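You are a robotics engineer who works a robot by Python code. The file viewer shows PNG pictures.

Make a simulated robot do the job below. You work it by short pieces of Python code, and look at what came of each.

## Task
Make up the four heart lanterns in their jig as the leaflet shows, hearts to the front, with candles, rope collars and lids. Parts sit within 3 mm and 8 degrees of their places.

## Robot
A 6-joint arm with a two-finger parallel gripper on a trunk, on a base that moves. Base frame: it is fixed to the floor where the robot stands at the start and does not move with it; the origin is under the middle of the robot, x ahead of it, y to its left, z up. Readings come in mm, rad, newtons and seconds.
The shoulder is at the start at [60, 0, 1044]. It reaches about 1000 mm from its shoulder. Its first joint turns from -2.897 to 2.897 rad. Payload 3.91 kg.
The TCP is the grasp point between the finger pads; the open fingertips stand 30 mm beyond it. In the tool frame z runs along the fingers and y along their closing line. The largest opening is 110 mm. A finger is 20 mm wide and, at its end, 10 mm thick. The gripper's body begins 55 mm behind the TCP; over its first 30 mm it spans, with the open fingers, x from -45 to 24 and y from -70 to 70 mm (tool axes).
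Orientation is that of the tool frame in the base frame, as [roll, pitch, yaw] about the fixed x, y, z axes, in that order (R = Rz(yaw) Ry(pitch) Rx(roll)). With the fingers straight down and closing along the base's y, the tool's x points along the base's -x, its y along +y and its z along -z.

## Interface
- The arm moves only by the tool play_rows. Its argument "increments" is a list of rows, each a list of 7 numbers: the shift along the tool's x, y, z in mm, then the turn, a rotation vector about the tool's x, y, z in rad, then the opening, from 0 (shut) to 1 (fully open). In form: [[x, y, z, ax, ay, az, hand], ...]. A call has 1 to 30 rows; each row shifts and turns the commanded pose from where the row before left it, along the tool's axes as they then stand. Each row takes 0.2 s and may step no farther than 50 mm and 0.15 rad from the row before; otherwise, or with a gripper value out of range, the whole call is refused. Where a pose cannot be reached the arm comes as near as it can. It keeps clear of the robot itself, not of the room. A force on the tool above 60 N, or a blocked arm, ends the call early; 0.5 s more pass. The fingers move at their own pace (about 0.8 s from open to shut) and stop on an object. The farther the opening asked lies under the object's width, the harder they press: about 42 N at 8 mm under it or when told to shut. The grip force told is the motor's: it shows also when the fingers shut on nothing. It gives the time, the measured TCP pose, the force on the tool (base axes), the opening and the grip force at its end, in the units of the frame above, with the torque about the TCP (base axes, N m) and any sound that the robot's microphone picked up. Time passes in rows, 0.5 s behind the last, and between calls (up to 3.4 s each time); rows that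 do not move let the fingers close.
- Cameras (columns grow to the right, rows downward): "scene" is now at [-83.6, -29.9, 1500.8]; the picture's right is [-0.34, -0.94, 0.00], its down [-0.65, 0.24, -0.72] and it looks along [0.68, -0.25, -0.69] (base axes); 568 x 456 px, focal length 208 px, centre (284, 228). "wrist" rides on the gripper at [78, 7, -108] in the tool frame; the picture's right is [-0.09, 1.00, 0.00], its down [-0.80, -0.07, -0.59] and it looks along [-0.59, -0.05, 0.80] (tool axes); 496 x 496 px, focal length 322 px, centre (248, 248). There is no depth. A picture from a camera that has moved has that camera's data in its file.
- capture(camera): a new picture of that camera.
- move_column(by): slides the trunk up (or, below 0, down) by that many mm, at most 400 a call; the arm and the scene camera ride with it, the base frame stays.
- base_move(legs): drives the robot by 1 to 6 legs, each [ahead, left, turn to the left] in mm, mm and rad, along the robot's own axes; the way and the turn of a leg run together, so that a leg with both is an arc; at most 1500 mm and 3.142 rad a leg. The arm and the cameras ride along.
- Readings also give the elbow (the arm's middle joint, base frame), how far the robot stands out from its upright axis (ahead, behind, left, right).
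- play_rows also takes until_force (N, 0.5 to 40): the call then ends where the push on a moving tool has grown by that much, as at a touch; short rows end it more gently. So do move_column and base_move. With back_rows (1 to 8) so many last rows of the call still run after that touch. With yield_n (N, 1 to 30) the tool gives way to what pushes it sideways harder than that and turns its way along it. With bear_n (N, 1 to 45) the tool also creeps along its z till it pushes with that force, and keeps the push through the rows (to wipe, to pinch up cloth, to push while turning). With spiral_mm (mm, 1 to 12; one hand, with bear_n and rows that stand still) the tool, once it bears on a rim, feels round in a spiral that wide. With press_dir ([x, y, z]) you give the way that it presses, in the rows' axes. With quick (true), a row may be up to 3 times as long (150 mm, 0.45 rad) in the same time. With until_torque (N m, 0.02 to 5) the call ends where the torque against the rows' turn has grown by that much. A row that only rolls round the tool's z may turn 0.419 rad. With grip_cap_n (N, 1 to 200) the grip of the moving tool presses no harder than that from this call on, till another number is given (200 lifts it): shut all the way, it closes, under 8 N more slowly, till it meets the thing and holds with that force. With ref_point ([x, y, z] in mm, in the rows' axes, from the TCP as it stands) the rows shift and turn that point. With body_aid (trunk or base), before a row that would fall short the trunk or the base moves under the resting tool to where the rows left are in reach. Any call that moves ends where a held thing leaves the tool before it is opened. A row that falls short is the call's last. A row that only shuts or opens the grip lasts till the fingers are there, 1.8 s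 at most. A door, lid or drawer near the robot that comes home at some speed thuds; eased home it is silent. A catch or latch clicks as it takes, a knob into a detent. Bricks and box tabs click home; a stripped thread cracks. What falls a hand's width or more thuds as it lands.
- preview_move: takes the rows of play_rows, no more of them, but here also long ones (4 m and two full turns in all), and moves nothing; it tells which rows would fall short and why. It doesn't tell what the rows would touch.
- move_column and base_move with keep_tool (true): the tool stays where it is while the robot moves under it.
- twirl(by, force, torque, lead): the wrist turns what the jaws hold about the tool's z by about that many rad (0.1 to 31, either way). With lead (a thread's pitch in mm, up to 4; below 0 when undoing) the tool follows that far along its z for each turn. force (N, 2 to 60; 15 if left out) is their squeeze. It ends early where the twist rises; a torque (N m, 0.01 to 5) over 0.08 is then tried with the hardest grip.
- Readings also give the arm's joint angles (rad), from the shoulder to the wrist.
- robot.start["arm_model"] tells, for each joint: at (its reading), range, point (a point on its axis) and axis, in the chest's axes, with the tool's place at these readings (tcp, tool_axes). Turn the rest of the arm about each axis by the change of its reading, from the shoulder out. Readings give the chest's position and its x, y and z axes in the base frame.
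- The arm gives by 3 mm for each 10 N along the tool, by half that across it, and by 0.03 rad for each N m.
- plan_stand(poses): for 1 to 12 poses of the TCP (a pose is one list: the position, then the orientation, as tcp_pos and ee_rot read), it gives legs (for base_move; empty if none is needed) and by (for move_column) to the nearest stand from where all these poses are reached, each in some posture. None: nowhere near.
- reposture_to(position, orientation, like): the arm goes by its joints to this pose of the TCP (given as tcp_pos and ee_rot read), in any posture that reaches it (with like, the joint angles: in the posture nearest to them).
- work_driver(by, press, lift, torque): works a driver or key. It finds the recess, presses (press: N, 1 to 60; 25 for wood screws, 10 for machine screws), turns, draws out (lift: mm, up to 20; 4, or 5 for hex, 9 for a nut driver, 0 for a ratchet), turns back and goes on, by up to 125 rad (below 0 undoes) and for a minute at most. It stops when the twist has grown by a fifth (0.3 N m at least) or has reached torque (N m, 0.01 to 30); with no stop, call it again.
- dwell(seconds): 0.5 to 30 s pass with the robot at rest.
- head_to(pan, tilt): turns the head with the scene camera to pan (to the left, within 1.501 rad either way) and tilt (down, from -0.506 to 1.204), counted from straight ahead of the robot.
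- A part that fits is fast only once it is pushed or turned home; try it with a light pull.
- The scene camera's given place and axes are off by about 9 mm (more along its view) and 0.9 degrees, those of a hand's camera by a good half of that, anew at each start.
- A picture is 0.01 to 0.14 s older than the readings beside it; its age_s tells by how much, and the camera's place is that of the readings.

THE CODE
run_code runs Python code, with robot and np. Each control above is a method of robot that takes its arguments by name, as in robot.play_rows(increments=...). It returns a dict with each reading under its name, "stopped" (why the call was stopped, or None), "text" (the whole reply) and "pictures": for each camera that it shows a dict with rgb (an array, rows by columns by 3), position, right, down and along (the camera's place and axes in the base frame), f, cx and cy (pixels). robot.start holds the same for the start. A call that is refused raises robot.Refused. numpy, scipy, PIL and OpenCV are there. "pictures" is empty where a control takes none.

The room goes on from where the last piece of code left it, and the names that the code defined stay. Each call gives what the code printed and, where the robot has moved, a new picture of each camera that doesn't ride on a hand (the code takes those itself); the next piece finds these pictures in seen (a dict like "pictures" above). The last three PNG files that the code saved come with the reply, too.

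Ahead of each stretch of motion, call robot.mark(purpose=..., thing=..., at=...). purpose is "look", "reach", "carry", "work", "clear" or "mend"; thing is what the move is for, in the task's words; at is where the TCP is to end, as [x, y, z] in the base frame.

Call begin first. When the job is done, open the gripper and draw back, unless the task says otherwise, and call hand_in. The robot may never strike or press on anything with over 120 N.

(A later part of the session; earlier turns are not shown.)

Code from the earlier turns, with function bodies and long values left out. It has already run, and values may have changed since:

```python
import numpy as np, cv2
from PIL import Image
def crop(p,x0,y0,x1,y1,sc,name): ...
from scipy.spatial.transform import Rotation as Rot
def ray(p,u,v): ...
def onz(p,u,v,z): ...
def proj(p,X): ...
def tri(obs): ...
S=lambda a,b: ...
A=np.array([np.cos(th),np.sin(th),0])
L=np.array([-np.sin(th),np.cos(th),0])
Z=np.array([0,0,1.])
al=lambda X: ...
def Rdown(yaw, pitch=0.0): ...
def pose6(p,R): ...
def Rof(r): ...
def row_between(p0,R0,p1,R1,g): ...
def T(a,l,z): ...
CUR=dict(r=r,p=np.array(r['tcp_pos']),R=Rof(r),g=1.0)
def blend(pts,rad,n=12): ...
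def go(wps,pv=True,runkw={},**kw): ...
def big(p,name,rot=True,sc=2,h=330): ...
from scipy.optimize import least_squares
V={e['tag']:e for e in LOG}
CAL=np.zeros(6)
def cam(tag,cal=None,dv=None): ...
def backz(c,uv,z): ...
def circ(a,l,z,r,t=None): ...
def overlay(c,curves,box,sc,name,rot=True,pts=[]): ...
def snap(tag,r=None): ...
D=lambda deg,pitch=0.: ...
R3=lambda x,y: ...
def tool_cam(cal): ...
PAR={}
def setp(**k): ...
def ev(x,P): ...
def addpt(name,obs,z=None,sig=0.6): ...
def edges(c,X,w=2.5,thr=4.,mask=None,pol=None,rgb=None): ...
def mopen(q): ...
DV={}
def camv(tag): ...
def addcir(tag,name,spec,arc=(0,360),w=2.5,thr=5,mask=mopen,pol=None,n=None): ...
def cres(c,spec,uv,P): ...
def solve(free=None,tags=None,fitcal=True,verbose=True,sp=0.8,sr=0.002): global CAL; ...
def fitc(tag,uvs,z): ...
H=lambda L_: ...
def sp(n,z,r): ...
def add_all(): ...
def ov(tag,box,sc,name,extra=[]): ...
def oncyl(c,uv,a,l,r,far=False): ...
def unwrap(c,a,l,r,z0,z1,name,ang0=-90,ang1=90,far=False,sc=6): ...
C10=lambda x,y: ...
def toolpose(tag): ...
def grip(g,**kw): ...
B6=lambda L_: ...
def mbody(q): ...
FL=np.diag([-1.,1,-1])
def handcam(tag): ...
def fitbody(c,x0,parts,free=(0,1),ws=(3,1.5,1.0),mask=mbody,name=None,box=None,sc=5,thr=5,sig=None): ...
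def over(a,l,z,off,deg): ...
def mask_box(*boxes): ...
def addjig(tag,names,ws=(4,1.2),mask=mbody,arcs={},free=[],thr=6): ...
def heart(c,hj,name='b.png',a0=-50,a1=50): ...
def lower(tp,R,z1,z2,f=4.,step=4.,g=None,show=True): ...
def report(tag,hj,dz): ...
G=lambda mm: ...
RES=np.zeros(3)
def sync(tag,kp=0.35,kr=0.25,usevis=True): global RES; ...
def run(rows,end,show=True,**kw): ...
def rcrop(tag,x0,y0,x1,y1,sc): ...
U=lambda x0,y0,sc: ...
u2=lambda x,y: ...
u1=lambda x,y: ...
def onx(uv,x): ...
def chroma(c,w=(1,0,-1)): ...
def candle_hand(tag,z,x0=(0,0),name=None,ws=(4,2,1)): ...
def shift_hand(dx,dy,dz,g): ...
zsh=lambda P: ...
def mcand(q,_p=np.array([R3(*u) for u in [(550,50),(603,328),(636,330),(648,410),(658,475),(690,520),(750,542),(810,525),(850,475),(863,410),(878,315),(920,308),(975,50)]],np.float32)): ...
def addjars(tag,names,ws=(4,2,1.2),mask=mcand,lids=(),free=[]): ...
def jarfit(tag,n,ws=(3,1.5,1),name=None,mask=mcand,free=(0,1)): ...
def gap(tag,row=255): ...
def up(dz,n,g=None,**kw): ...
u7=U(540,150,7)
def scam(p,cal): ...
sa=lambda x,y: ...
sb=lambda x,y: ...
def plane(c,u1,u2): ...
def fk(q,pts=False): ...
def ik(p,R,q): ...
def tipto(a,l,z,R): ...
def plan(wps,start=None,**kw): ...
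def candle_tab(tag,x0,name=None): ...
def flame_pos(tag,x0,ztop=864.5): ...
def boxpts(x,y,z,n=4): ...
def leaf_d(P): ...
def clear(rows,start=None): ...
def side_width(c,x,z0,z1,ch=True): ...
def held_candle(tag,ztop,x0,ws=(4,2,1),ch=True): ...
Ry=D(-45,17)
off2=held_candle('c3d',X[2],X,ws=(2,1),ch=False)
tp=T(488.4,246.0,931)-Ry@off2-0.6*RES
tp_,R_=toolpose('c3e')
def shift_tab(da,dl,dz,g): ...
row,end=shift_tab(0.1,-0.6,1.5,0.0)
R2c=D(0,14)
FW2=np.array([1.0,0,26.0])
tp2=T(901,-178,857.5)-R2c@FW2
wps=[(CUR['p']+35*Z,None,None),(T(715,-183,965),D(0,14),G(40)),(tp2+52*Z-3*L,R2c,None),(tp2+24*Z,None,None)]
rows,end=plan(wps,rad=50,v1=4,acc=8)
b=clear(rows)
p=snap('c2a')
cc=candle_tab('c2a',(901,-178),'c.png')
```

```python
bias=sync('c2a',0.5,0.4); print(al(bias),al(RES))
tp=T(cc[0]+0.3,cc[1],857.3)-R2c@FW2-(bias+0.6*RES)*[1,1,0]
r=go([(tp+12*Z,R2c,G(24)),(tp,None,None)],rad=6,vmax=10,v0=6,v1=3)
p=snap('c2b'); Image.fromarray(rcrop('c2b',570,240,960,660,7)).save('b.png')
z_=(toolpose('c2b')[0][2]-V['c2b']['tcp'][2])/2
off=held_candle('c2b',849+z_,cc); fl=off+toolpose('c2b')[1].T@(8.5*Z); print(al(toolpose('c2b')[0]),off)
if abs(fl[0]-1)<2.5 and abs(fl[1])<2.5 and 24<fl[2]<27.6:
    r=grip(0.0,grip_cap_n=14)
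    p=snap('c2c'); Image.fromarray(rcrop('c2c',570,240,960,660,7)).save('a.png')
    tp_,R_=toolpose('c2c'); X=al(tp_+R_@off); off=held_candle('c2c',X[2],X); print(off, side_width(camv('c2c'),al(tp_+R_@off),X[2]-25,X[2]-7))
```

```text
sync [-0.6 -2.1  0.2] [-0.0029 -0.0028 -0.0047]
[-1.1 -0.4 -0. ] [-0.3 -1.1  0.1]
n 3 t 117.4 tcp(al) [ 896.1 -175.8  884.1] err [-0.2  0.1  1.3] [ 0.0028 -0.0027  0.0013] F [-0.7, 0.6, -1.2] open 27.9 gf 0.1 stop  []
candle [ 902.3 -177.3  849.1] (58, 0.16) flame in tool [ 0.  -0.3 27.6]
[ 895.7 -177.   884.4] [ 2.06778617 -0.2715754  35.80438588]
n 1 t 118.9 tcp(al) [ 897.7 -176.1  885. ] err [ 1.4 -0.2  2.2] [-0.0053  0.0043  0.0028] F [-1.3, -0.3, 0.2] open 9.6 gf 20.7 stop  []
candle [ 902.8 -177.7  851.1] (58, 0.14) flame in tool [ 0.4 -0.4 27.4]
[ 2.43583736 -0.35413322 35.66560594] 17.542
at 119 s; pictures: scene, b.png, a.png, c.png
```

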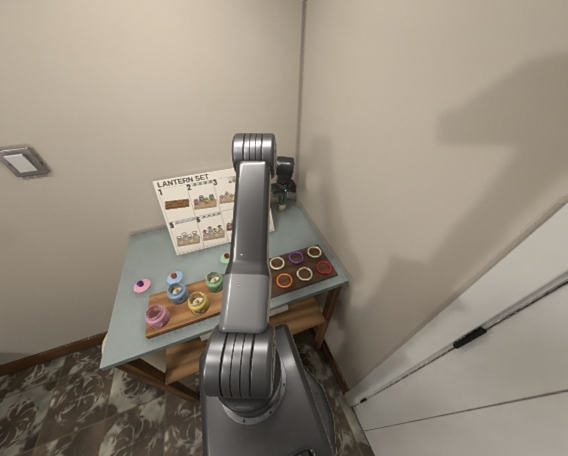

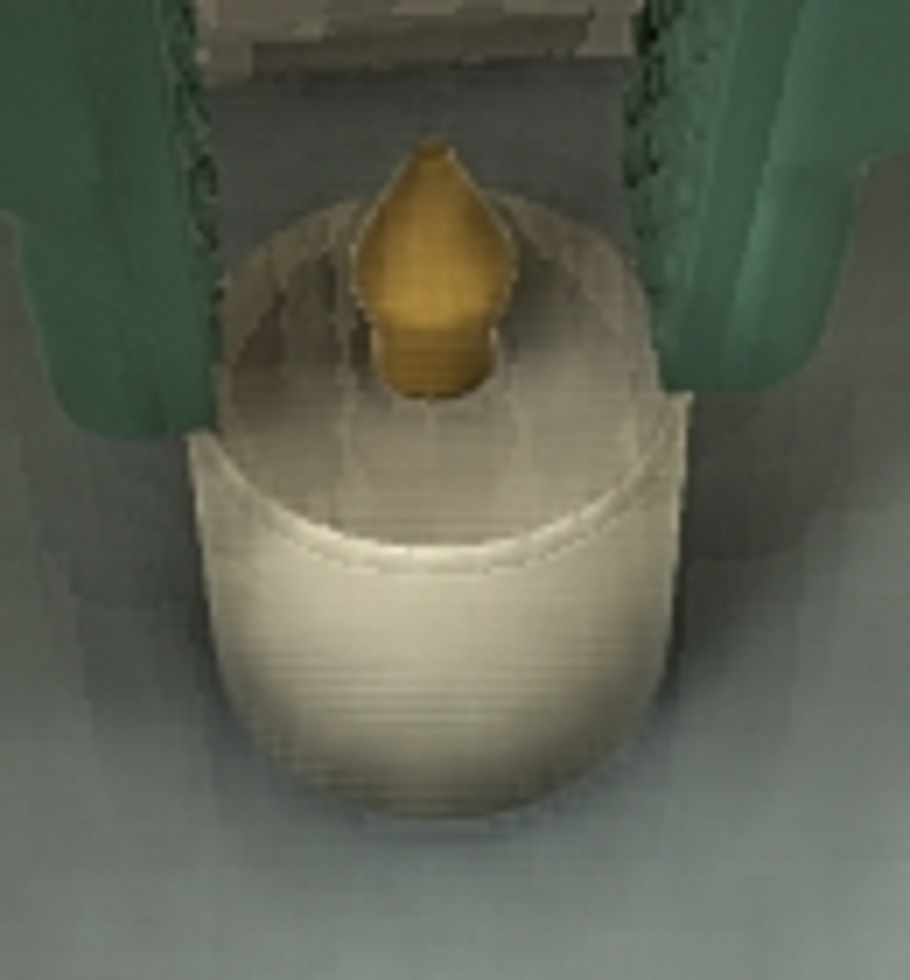

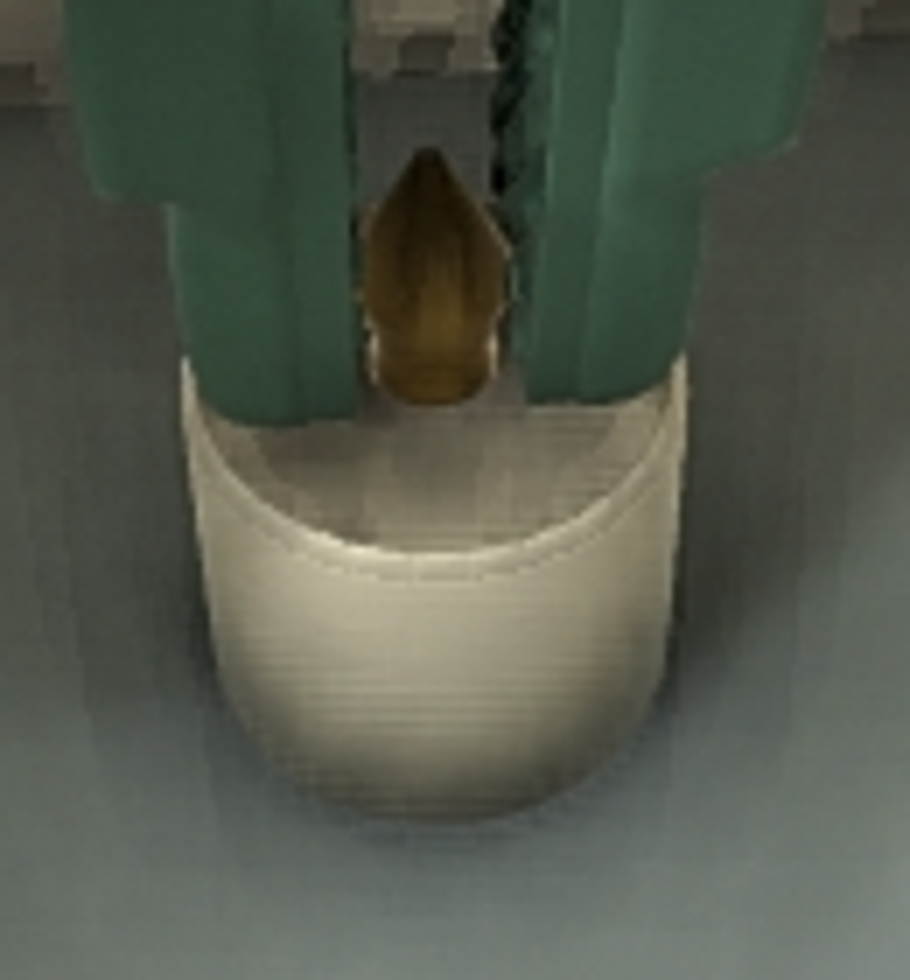

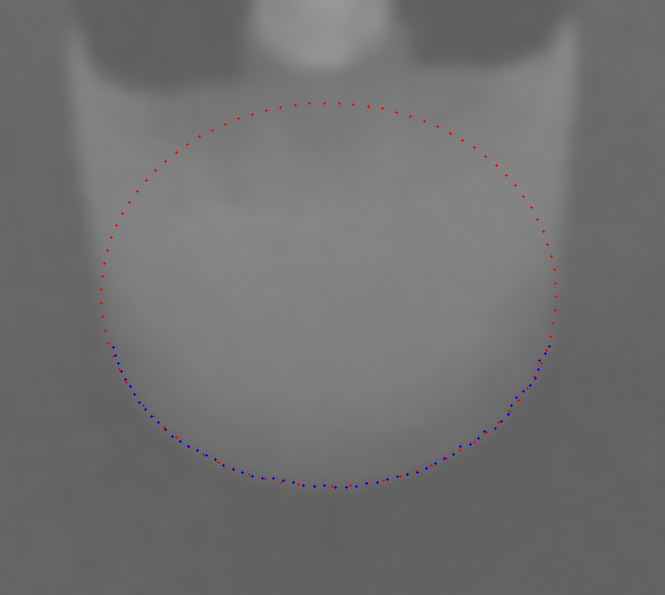

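```python
sync('c2c',0.3,0.2)
Rp=D(0,14)
tp=T(PAR['Jp_a'],PAR['Jp_l'],931)-Rp@off
wps=[(CUR['p']+55*Z-15*A-4*L,None,0),(T(700,-180,975),None,0),(tp+22*Z,Rp,0),(tp,None,0)]
rows,end=plan(wps,rad=45,v1=4,vmax=45,acc=11); b=clear(rows); print(len(rows),robot.preview_move(increments=rows)['text'])
assert b['leaflet'][0]>=14
robot.mark(purpose='carry',thing='candle',at=list(map(float,tp-40*Z)))
r=run(rows,end)
p=snap('c2d')
addjars('c2d',['Jp','Jy','Jb'],ws=(5,2,1.2)); print(DV['c2d'].round(4))
tp_,R_=toolpose('c2d'); X=al(tp_+R_@off); print(X); off2=held_candle('c2d',X[2],X,ws=(2,1),ch=False); print(off2)
print(jarfit('c2d','Jp'),PAR['Jp_a'],PAR['Jp_l'],PAR['hFL_a'],PAR['hFL_l'])
ov('c2d',(0,0,496,330),3,'a.png')
```

```text
sync [ 0.9 -0.6  2.9] [-0.0059  0.0046  0.002 ]
{'right': (22, 'body', [771.0, -180.0, 961.0]), 'back': (37, 'body', [893.0, -177.0, 898.0]), 'leaflet': (17, 'body', [893.0, -177.0, 898.0])} q [-1.08  0.35  0.    2.13 -0.4   0.58  1.4 ]
22 every row is in reach
n 22 t 124.5 tcp(al) [479.4 364.8 965. ] err [ 0.1 -1.2 -1.2] [-0.0014 -0.0023  0.0013] F [-0.5, -0.9, -0.3] open 9.6 gf 19.6 stop  []
[-0.002   0.7516  0.3262 -0.0011  0.0018  0.001 ]
[484.7 365.4 930.1]
candle [484.6 365.5 930.1] (55, 0.11) flame in tool [ 0.4 -0.3 27.4]
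[ 2.50167209 -0.27876503 35.6075566 ]
(array([485.51474315, 365.64114506, 890.71571896,   0.        ]), 96, 0.18) 485.52721915925724 365.6654499144508 485.86250647469484 366.6420630848629
at 124 s; pictures: scene, c.png, a.png
```

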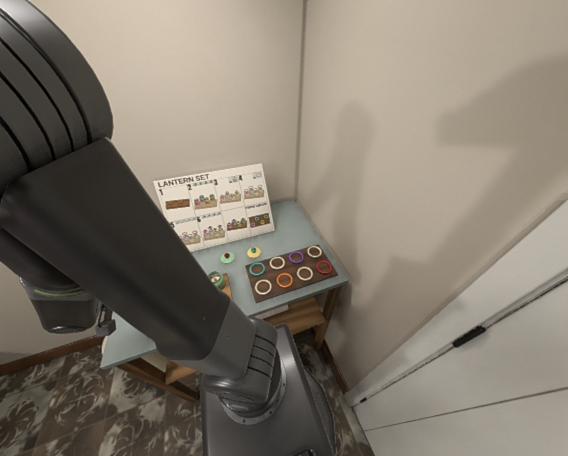

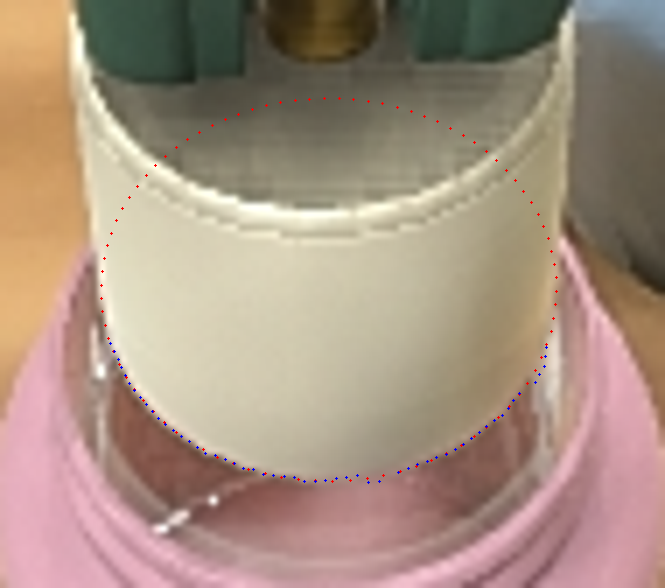

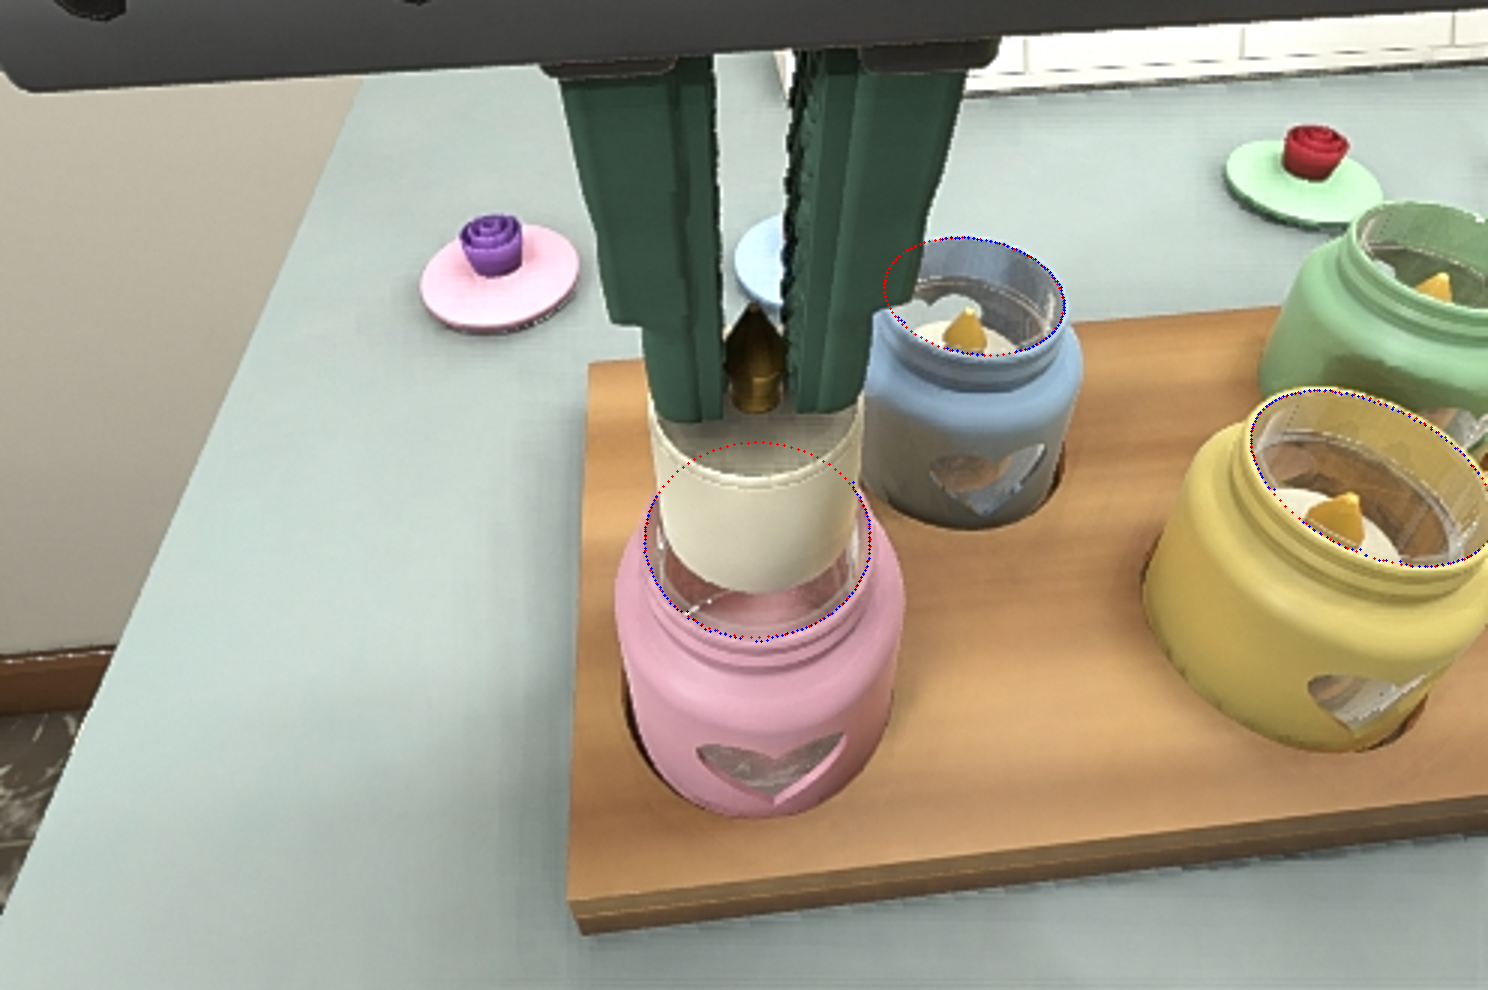

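```python
sync('c2d',0.4,0.3)
tp=T(485.65,366.0,931)-Rp@off2-0.6*RES
r=lower(tp,Rp,958,925.8,f=2.5,step=5)
p=snap('c2e'); addjars('c2e',['Jb','Jy','Jp'],ws=(4,2,1.2)); tp_,R_=toolpose('c2e'); X=al(tp_+R_@off2); K_=al(tp_+R_@[10,0,30]); print('candle top',X,'corner',K_); print(jarfit('c2e','Jp'))
if np.hypot(X[0]-485.65,X[1]-366)<1.1 and 892.8<K_[2]<896:
    robot.mark(purpose='clear',thing='candle',at=list(map(float,CUR['p']+30*Z)))
    r=grip(G(18)); p=snap('c2f'); addjars('c2f',['Jb','Jy'],ws=(4,2,1.2)); print(jarfit('c2f','Jp'),flame_pos('c2f',(485.6,366)))
big(p,'a.png',sc=3)
print('blue flame tip',tri([(camv('c1p'),*u7(500,540)),(camv('c4d'),*R3(169,447)),(camv('c3d'),*R3(300,605)),(camv('c2d'),*R3(969,309))]))
c=camv('c2d'); ims=[unwrap(c,PAR[n+'_a'],PAR[n+'_l'],28.4,834,872,None,-40,40,sc=5) for n in ('Jp','Jb','Jy')]+[unwrap(camv('c4g'),PAR['Jg_a'],PAR['Jg_l'],28.4,834,872,None,-40,40,sc=5)]
Image.fromarray(np.hstack(ims)).save('b.png')
```

```text
sync [-0.9 -0.1 -1. ] [-0.0059  0.0002  0.0014]
n 9 t 126.7 tcp(al) [480.5 365.4 925.4] err [ 0.7 -0.9 -0.4] [-0.0023 -0.002   0.001 ] F [0.6, -0.8, -0.3] open 9.6 gf 20.6 stop  []
candle top [485.4 365.  889.4] corner [476.8 365.3 893. ]
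(array([485.51414556, 365.60434745, 890.71571896,   0.        ]), 63, 0.5)
n 1 t 127.5 tcp(al) [479.7 364.6 925.3] err [-0.1 -1.7 -0.5] [-0.0001  0.0015 -0.0007] F [-0.1, 0.7, -0.9] open 18.5 gf 0.1 stop  []
(array([486.15984874, 365.91242406, 890.71571896,   0.        ]), 49, 0.36) (array([487.22357943, 365.09501076, 864.5       ,   0.        ]), 24, 0.27)
blue flame tip (array([549.12960167, 308.00496389, 883.72720077]), [np.float64(0.1329072953029379), np.float64(0.37089947895964026), np.float64(0.44229450535382087), np.float64(0.21756134095193785)])
at 128 s; pictures: scene, c.png, a.png, b.png
```

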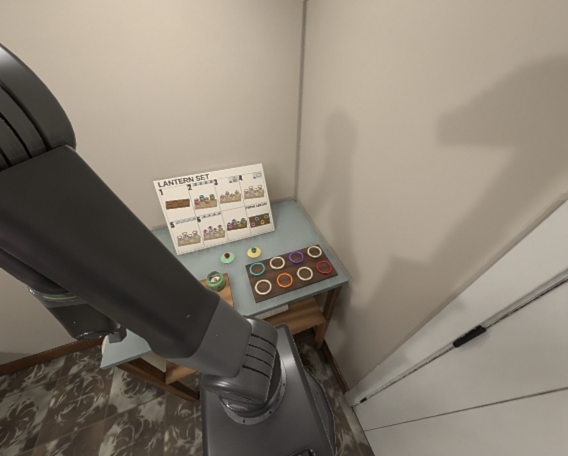

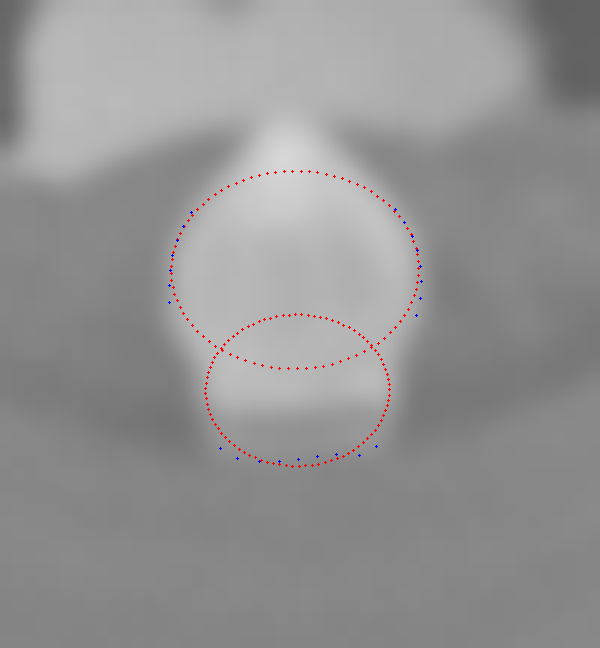

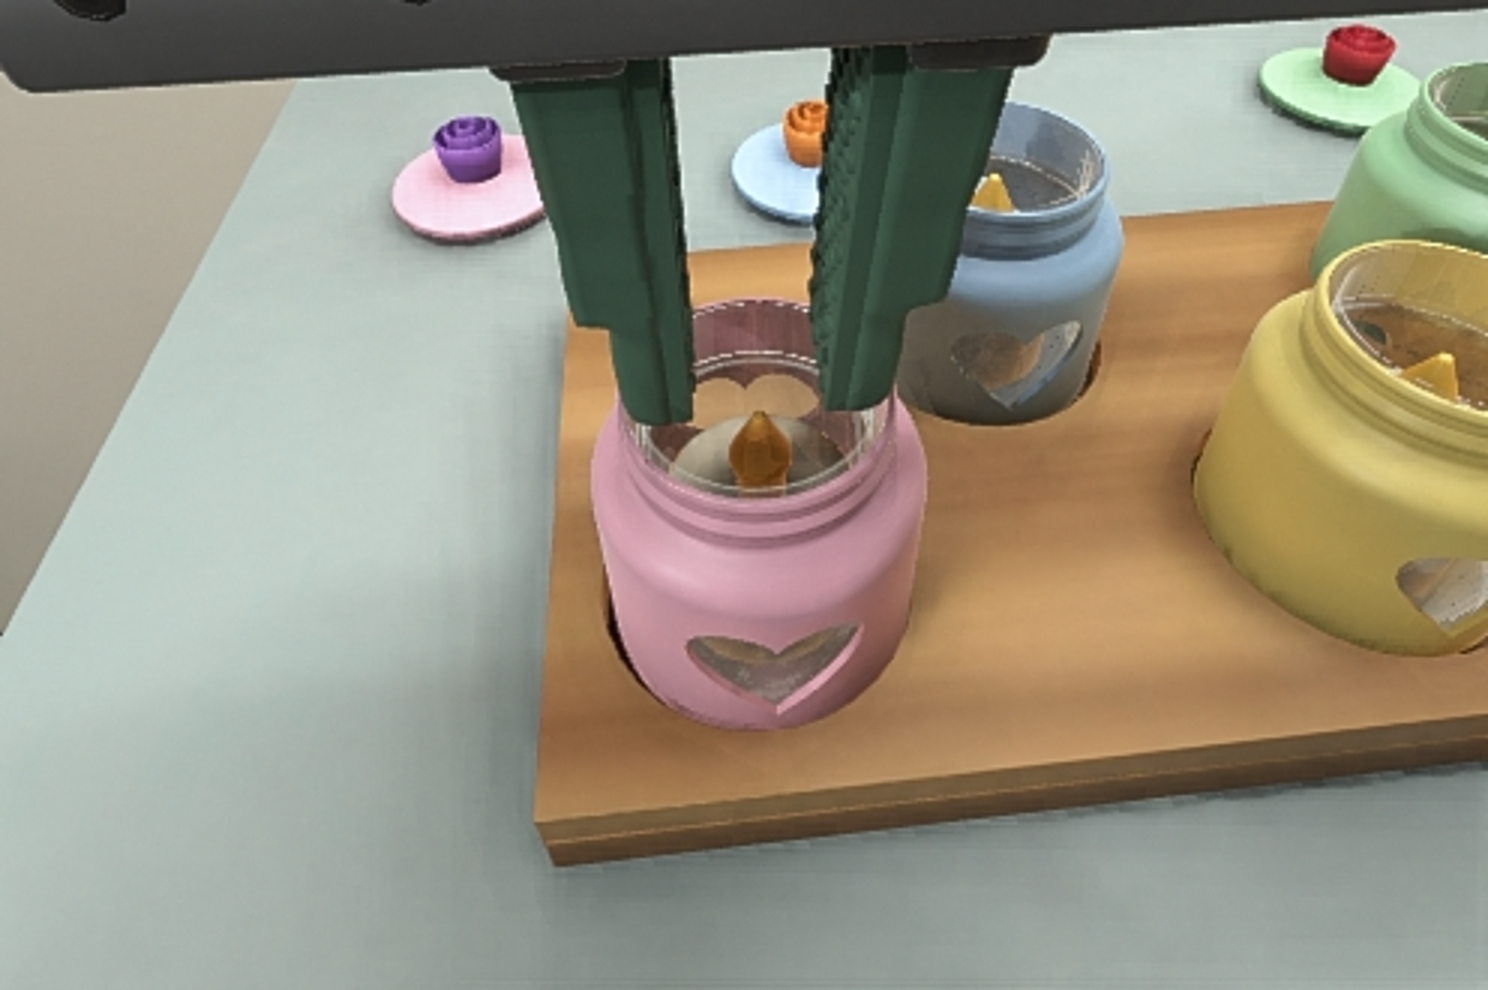

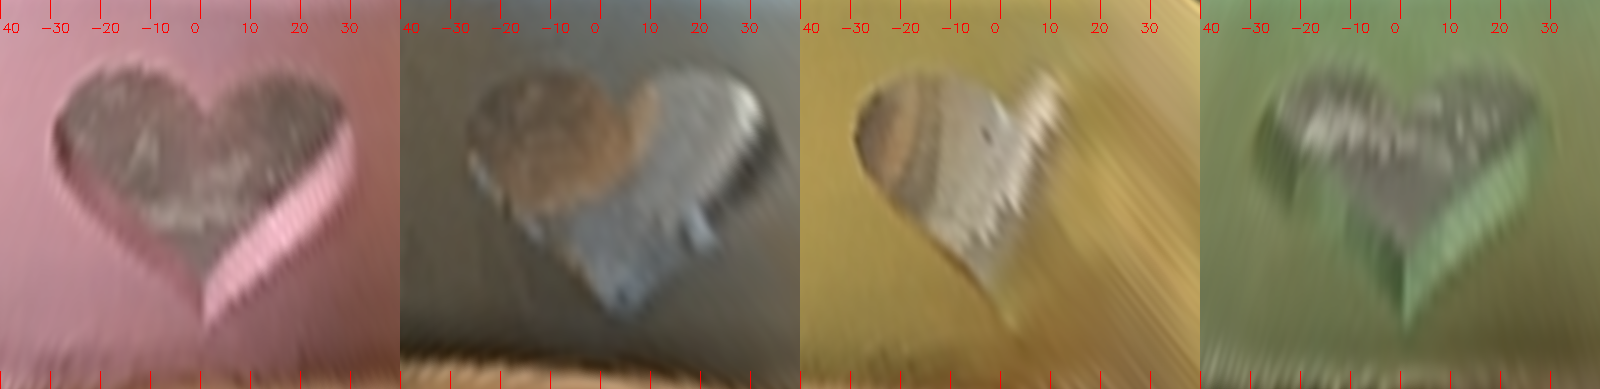

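```python
def tor_sil(c,x,t,side):
    a,l,z,Rr,rt=x[:5]; C=circ(a,l,z,Rr,t); tau=np.stack([-np.sin(t),np.cos(t),0*t],1); rad=np.stack([np.cos(t),np.sin(t),0*t],1)
    if len(x)>5:
        Rm=Rot.from_rotvec([x[5],x[6],0]).as_matrix(); C=(C-[a,l,z])@Rm.T+[a,l,z]; tau=tau@Rm.T; rad=rad@Rm.T
    n=np.cross(tau,C-c['position']); n/=np.linalg.norm(n,axis=1)[:,None]; n*=np.sign((n*rad).sum(1))[:,None]
    return C+side*rt*n
def tor_res(c,x,uv):
    t=np.linspace(0,2*np.pi,360,endpoint=False); a,l,z,Rr,rt=x[:5]; C=circ(a,l,z,Rr,t)
    if len(x)>5: C=(C-[a,l,z])@Rot.from_rotvec([x[5],x[6],0]).as_matrix().T+[a,l,z]
    C=C-c['position']; d=c['along']+np.outer((uv[:,0]-c['cx'])/c['f'],c['right'])+np.outer((uv[:,1]-c['cy'])/c['f'],c['down']); d/=np.linalg.norm(d,axis=1)[:,None]
    s_=d@C.T; d2=(C**2).sum(1)[None]-s_**2; k=d2.argmin(1); i=np.arange(len(k))
    y0,y1,y2=d2[i,(k-1)%360],d2[i,k],d2[i,(k+1)%360]; m=y1-(y0-y2)**2/(8*np.maximum(y0-2*y1+y2,1e-9))
    return (np.sqrt(np.maximum(m,0))-rt)*c['f']/s_[i,k]
def tor_edges(c,x,w,mask,arcs=((-180,180),(-180,180)),thr=8):
    b=np.arctan2(c['position'][1]-x[1],c['position'][0]-x[0]); out=[]
    for side,aa in zip((1,-1),arcs):
        if aa is None: continue
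        for arc in (aa if isinstance(aa,list) else [aa]):
            t=b+np.radians(np.linspace(*arc,max(6,int((arc[1]-arc[0])/3)))); uv=edges(c,tor_sil(c,x,t,side),w,thr,mask)
            if len(uv): out.append(uv)
    return np.concatenate(out) if out else np.zeros((0,2))
def tor_fit(cs,x0,free=(0,1),ws=(4,2,1.2),mask=mbody,arcs=((-180,180),(-180,180)),name=None,sc=6,pri=None):
    cs=cs if isinstance(cs,list) else [cs]; x=np.array(x0,float); free=list(free)
    for w in ws:
        obs=[(c,tor_edges(c,x,w,mask,arcs)) for c in cs]; obs=[o for o in obs if len(o[1])>4]
        def f(y):
            xx=x.copy(); xx[free]=y; e=np.concatenate([tor_res(c,xx,uv) for c,uv in obs])
            return e
        s=least_squares(f,x[free],loss='cauchy',f_scale=0.4,x_scale=[1 if k<5 else 0.03 for k in free]); x[free]=s.x
    if name:
        c=cs[0]; t=np.linspace(0,2*np.pi,120); cv=[tor_sil(c,x,t,1),tor_sil(c,x,t,-1)]; q=proj(c,cv[0])
        box=(int(max(0,q[:,0].min()-15)),int(max(0,q[:,1].min()-15)),int(min(496,q[:,0].max()+15)),int(min(496,q[:,1].max()+15)))
        overlay(c,cv,box,sc,name,pts=[obs[0][1]])
    return x,len(s.fun),round(float(np.median(abs(s.fun))),2)
cy,cb=camv('y1'),camv('b1')
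for nm,u1_,u2_ in (('w1',(523,545),(147,432)),('pur',(855,632),(385,595)),('w2',(1225,728),(688,803))):
    X,e=tri([(cy,*R3(*u1_)),(cb,*R3(*u2_))]); print(nm,X.round(1),np.round(e,1))
    X=backz(cb,R3(*u2_),838)[0]
    for c in (cy,cb):
        X=backz(c,R3(*(u1_ if c is cy else u2_)),838)[0]
        print('  ',[ (z,tor_fit(c,(*backz(c,R3(*(u1_ if c is cy else u2_)),z)[0],26,3),free=(0,1,3,4),mask=mopen,name='a.png')[0].round(2).tolist()) for z in (834,840)])
Image.fromarray(rcrop('c3d',930,15,1440,420,7)).save('b.png')
```

```text
w1 [569.3 -41.8 835.2] [0.3 0.3]
   [(834, [571.21, -40.82, 834.0, 26.18, 2.63]), (840, [569.49, -42.75, 840.0, 25.49, 2.56])]
   [(834, [571.29, -38.74, 834.0, 26.27, 2.54]), (840, [570.86, -44.02, 840.0, 25.48, 2.54])]
pur [ 570.5 -122.3  836. ] [0.4 0.4]
   [(834, [572.78, -121.83, 834.0, 26.15, 2.66]), (840, [571.02, -121.63, 840.0, 25.46, 2.59])]
   [(834, [572.68, -119.69, 834.0, 26.33, 2.29]), (840, [572.25, -122.64, 840.0, 25.61, 2.23])]
w2 [ 571.9 -202.7  835.5] [0.2 0.2]
   [(834, [574.34, -202.77, 834.0, 26.17, 2.71]), (840, [572.53, -200.45, 840.0, 25.49, 2.64])]
   [(834, [574.17, -200.99, 834.0, 26.24, 2.64]), (840, [573.71, -201.73, 840.0, 25.53, 2.56])]
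at 128 s; pictures: a.png, b.png
```

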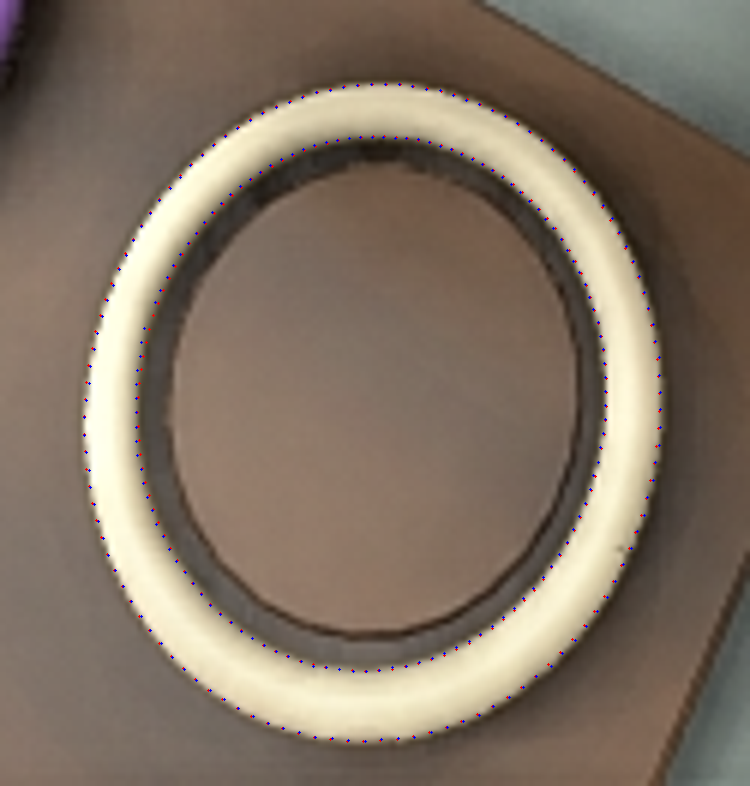

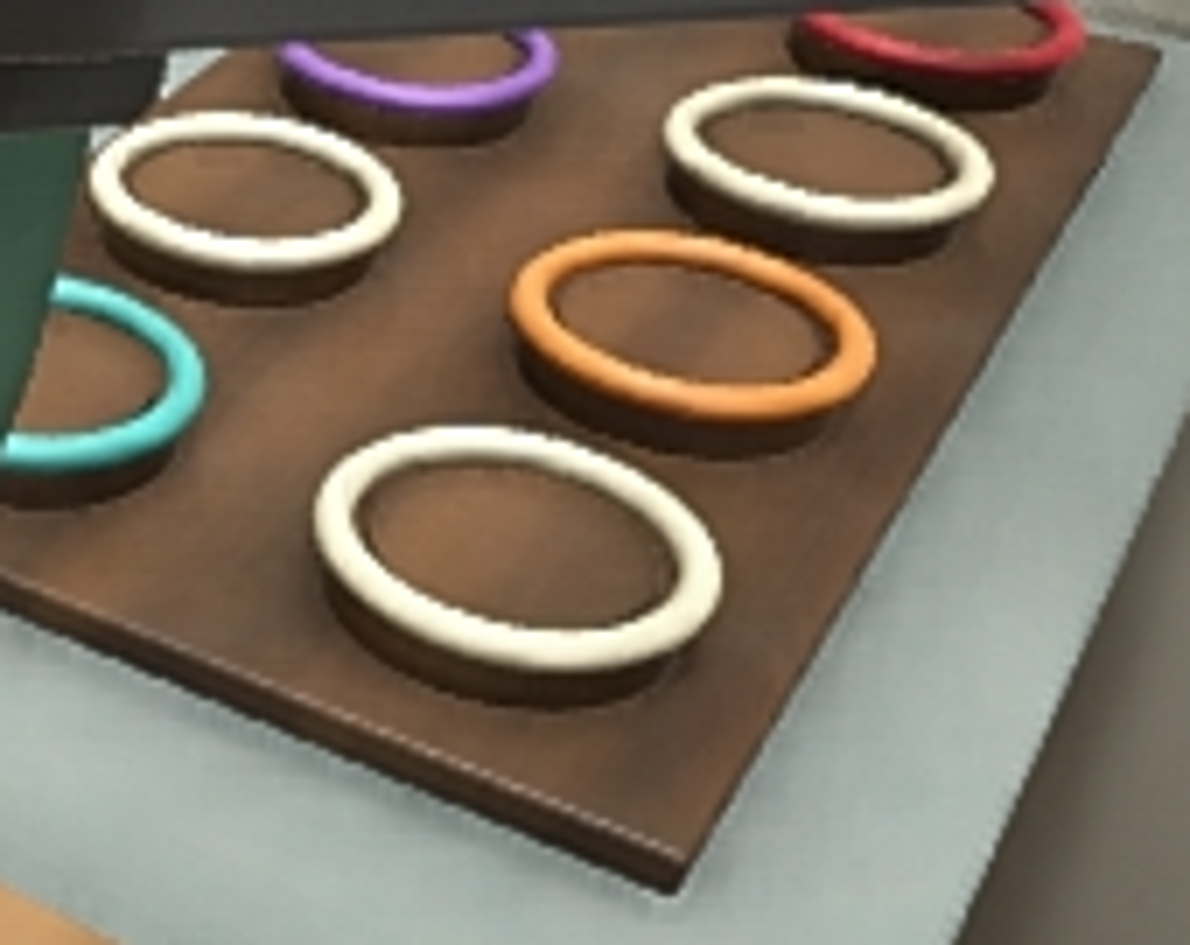

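```python
c3d=camv('c3d'); c4d=camv('c4d')
RING={}
def both(*ms): return lambda q:any(m(q) for m in ms)
for nm,x0,cs in (('w1',(570.6,-41.3),[cy,cb,c3d]),('pur',(572,-121.8),[cy,cb]),('w2',(573.7,-202),[cy,cb]),('w3',(489,37),[c3d,cy,c4d]),('or',(490.5,-43),[c3d,cy]),('w4',(492,-123),[c3d,cb,cy]),('teal',(569,39),[c4d,cy])):
    out=[]
    for c in cs:
        m=mcand if c is c3d or c is c4d else mopen
        f=tor_fit(c,(*x0,836,26,2.6),mask=m,ws=(5,3,1.5,1.2)); f2=tor_fit(c,f[0],free=(0,1,2),mask=m,ws=(1.2,))
        out.append((f[0][:2].round(1).tolist(),f[1],f[2],f2[0][:3].round(1).tolist()))
    print(nm,out); RING[nm]=np.mean([o[0] for o in out],0)
RING['red']=RING['w4']+RING['w2']-RING['pur']; print(RING)
ub_=U(930,15,7)
for z in (822,824,826): print(z,np.round(fitc('c3d',[ub_(*u) for u in [(328,585),(365,640),(450,692),(545,712),(630,698),(680,665)]],z),1))
```

```text
w1 [([570.7, -41.4], 240, 0.14, [570.8, -41.3, 835.6]), ([571.1, -40.6], 184, 0.17, [571.1, -40.3, 835.6]), ([573.0, -44.8], 231, 0.2, [573.4, -45.6, 835.5])]
pur [([572.2, -121.8], 240, 0.14, [572.4, -121.8, 835.4]), ([572.7, -120.7], 230, 0.37, [572.7, -120.5, 835.3])]
w2 [([573.7, -202.0], 240, 0.11, [573.9, -202.1, 835.6]), ([574.0, -201.2], 239, 0.15, [574.0, -201.2, 836.0])]
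w3 [([488.8, 34.3], 237, 0.12, [488.9, 34.0, 835.8]), ([486.9, 37.1], 113, 0.17, [486.9, 36.5, 837.1]), ([488.3, 35.1], 61, 0.1, [487.8, 37.2, 839.8])]
or [([490.4, -46.4], 240, 0.26, [490.5, -47.2, 835.5]), ([488.3, -43.0], 135, 0.18, [488.3, -42.9, 835.8])]
w4 [([492.1, -127.1], 240, 0.24, [492.3, -128.5, 835.3]), ([490.2, -122.4], 91, 0.15, [490.6, -123.5, 838.1]), ([484.4, -123.7], 20, 0.24, [486.2, -125.0, 788.2])]
teal [([570.6, 36.6], 184, 0.1, [570.7, 36.6, 835.9]), ([569.3, 38.8], 170, 0.28, [569.0, 38.0, 837.4])]
{'w1': array([571.6       , -42.26666667]), 'pur': array([ 572.45, -121.25]), 'w2': array([ 573.85, -201.6 ]), 'w3': array([488. ,  35.5]), 'or': array([489.35, -44.7 ]), 'w4': array([ 488.9, -124.4]), 'teal': array([569.95,  37.7 ]), 'red': array([ 490.3 , -204.75])}
822 [488.7  30.4  26.2]
824 [488.   33.2  25.9]
826 [487.3  35.9  25.7]
at 128 s; pictures: none, as the robot has not moved
```

```python
PAR['Jp_a'],PAR['Jp_l']=486.0,365.9
RT=(26.03,2.6); ZRING=835.7
def mfing(opening,extra=None):
    ct=tool_cam(CAL); polys=[]
    for s_ in (1,-1):
        y0=opening/2
        for (ya,yb,za,zb) in ((y0,y0+10.5,0,30.5),(y0,y0+15,-55,3)):
            P=boxpts((-10.5,10.5),(s_*ya,s_*yb),(za,zb),2); polys.append(cv2.convexHull(proj(ct,P).astype(np.float32)))
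    def m(q):
        if mbody(q): return True
        q=(float(q[0]),float(q[1])); return any(cv2.pointPolygonTest(p_,q,True)>-2.5 for p_ in polys)
    return m
def ring_hover(nm,tag,yaw,depth,pre=None):
    global RY
    RY=D(yaw); tp=T(*RING[nm],ZRING-depth+30)
    robot.mark(purpose='reach',thing=('white' if nm[0]=='w' else dict(pur='purple',teal='teal',red='red')[nm] if nm!='or' else 'orange')+' rope collar',at=list(map(float,tp)))
    wps=(pre or [(CUR['p']*[1,1,0]+948*Z,None,None)])+[(tp*[1,1,0]+935*Z,RY,G(70)),(tp+20*Z,None,None)]
    rows,end=plan(wps,rad=32,v1=4); b=clear(rows); t=robot.preview_move(increments=rows)['text']; assert t=='every row is in reach',t; assert b['right'][0]>12
    r=run(rows,end); p=snap(tag)
    f=tor_fit(camv(tag),(*RING[nm],ZRING,*RT),mask=mfing(70),ws=(7,4,2,1.2),name='b.png'); print('ring',f[0][:3].round(1),f[1:],'z free',tor_fit(camv(tag),f[0],free=(0,1,2),mask=mfing(70),ws=(1.2,))[0][:3].round(1),'tool',al(toolpose(tag)[0]))
    big(p,'a.png',sc=2); return f[0]
sync('c2f')
x=ring_hover('w3','r1a',0,4)
```

```text
sync [-0.3 -0.5 -0.5] [0.0019 0.0029 0.0015]
{'right': (237, 'body', [488.0, 36.0, 893.0]), 'back': (405, 'arm', [488.0, 36.0, 882.0]), 'leaflet': (229, 'fing', [488.0, 36.0, 882.0])} q [ 0.11  0.53  0.    2.23 -0.    0.38 -0.11]
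n 11 t 131.0 tcp(al) [488.4  35.8 880.4] err [ 0.4  0.3 -1.3] [ 0.0015 -0.0037  0.0004] F [-0.1, 0.6, -0.4] open 69.5 gf 0.0 stop  []
ring [487.8  34.5 835.7] (225, 0.41) z free [488.3  34.4 834.5] tool [488.4  34.8 878.8]
at 131 s; pictures: scene, b.png, a.png
```

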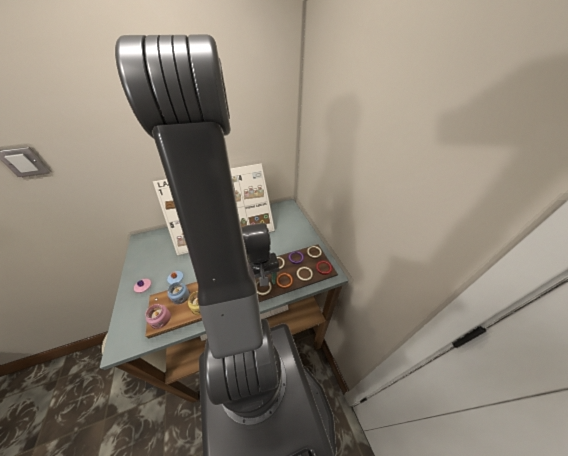

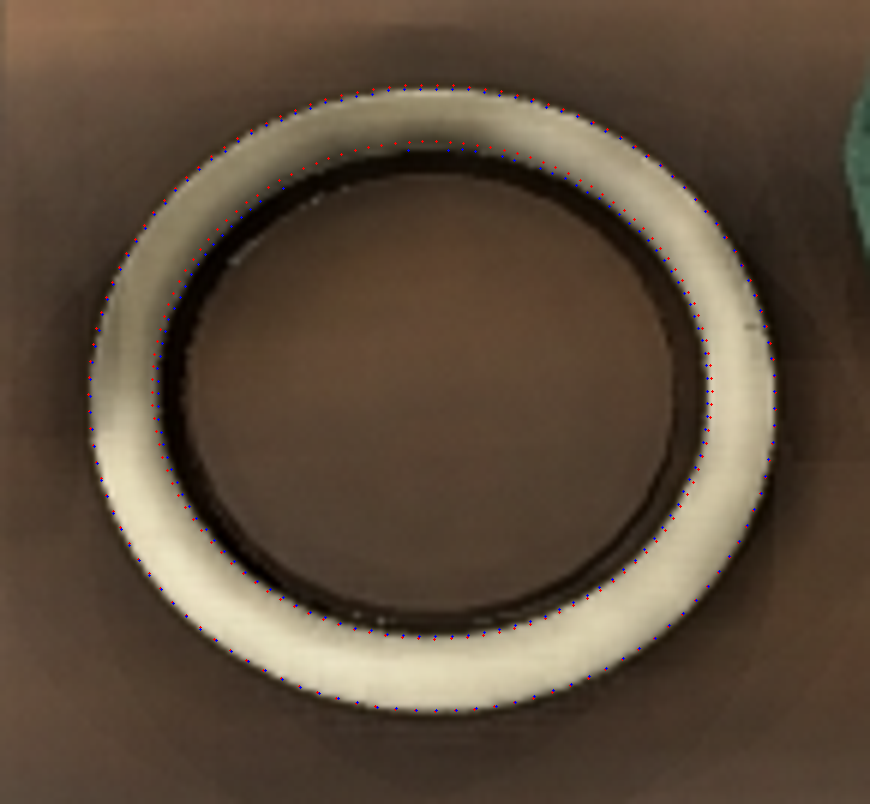

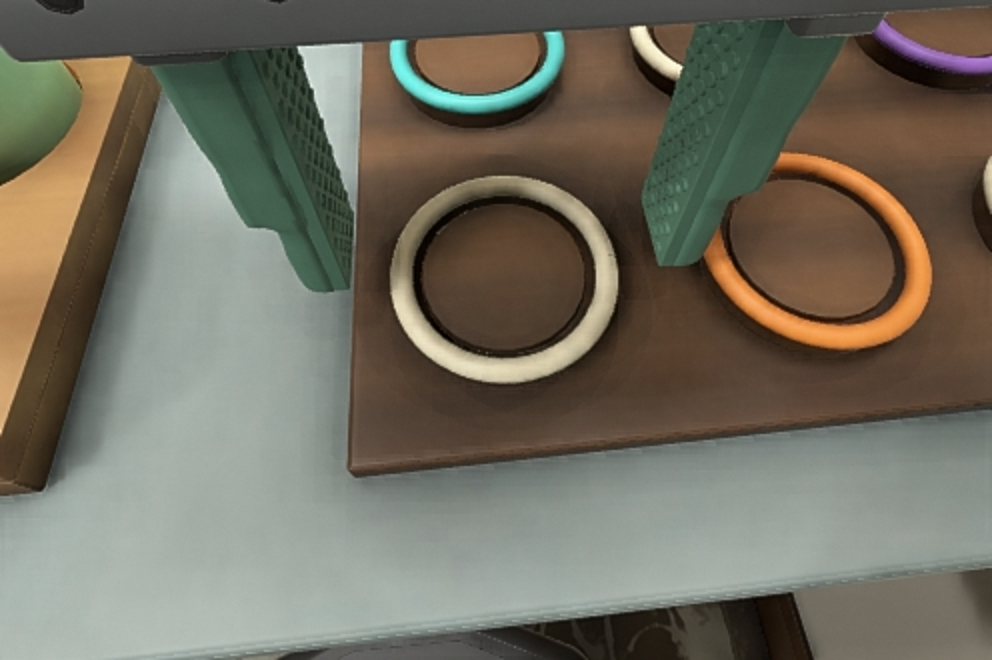

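```python
def ring_in_hand(tag,x0,op,free=(0,1,2,4),ws=(4,2,1.2),name=None,mask=None):
    x0=list(x0)
    if len(x0)==3: x0+=[26.0,2.85]
    f=tor_fit(handcam(tag),x0,free=free,mask=mask or mfing(op),ws=ws,name=name); print(' ring in hand',f[0].round(3),f[1:]); return f[0]
def ring_grab(tag,depth,x0):
    global RES
    tp_,R_=toolpose(tag); h0=FL@(R_.T@(T(*x0[:3])-tp_))
    h=ring_in_hand(tag,h0,70)
    sync(tag,0.5,0.3)
    rel=R_@FL@h[:3]                       # ring relative to the actual hand
    tp=CUR['p']+0.4*RES*[1,1,0]+rel+(30-depth)*Z; tp[2]=0.5*(tp[2]+0.4*RES[2])+0.5*(ZRING+30-depth)
    r=go([((CUR['p']*[0,0,1]+tp*[1,1,0]+tp)/[2,2,2],RY,None),(tp,None,None)],rad=5,vmax=10,v0=6,v1=3)
    snap(tag+'2'); h=ring_in_hand(tag+'2',(0,0,-30+depth),70)
    if abs(h[0])<2.5 and abs(h[1])<2.5 and -28.0<h[2]<-23.5:
        r=grip(0.0,grip_cap_n=10); snap(tag+'3')
        h=ring_in_hand(tag+'3',(h[0],0,h[2],26.0,2.85),57,name='b.png'); big(V[tag+'3']['p'],'a.png',sc=2)
    else: print('NOT GRIPPED'); big(V[tag+'2']['p'],'a.png',sc=2)
    return h
hr=ring_grab('r1a',4,x)
```

```text
ring in hand [ -0.076  -0.388 -44.601  26.      2.77 ] (240, 0.11)
sync [ 0.4 -0.2 -2.1] [ 0.0002 -0.0018  0.0004]
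n 3 t 131.9 tcp(al) [488.7  35.9 862.4] err [0.5 0.9 0.7] [ 0.0021 -0.0018 -0.0006] F [0.6, 0.4, 0.8] open 69.5 gf 0.1 stop  []
 ring in hand [  0.279   0.774 -26.816  26.      2.769] (240, 0.13)
n 1 t 133.5 tcp(al) [488.1  35.6 863.8] err [-0.1  0.7  2.1] [ 0.0059 -0.0031  0.0004] F [-0.6, -0.8, -0.5] open 56.6 gf 8.1 stop  []
 ring in hand [ -0.034  -0.062 -26.434  26.      2.763] (213, 0.11)
at 134 s; pictures: scene, b.png, a.png
```

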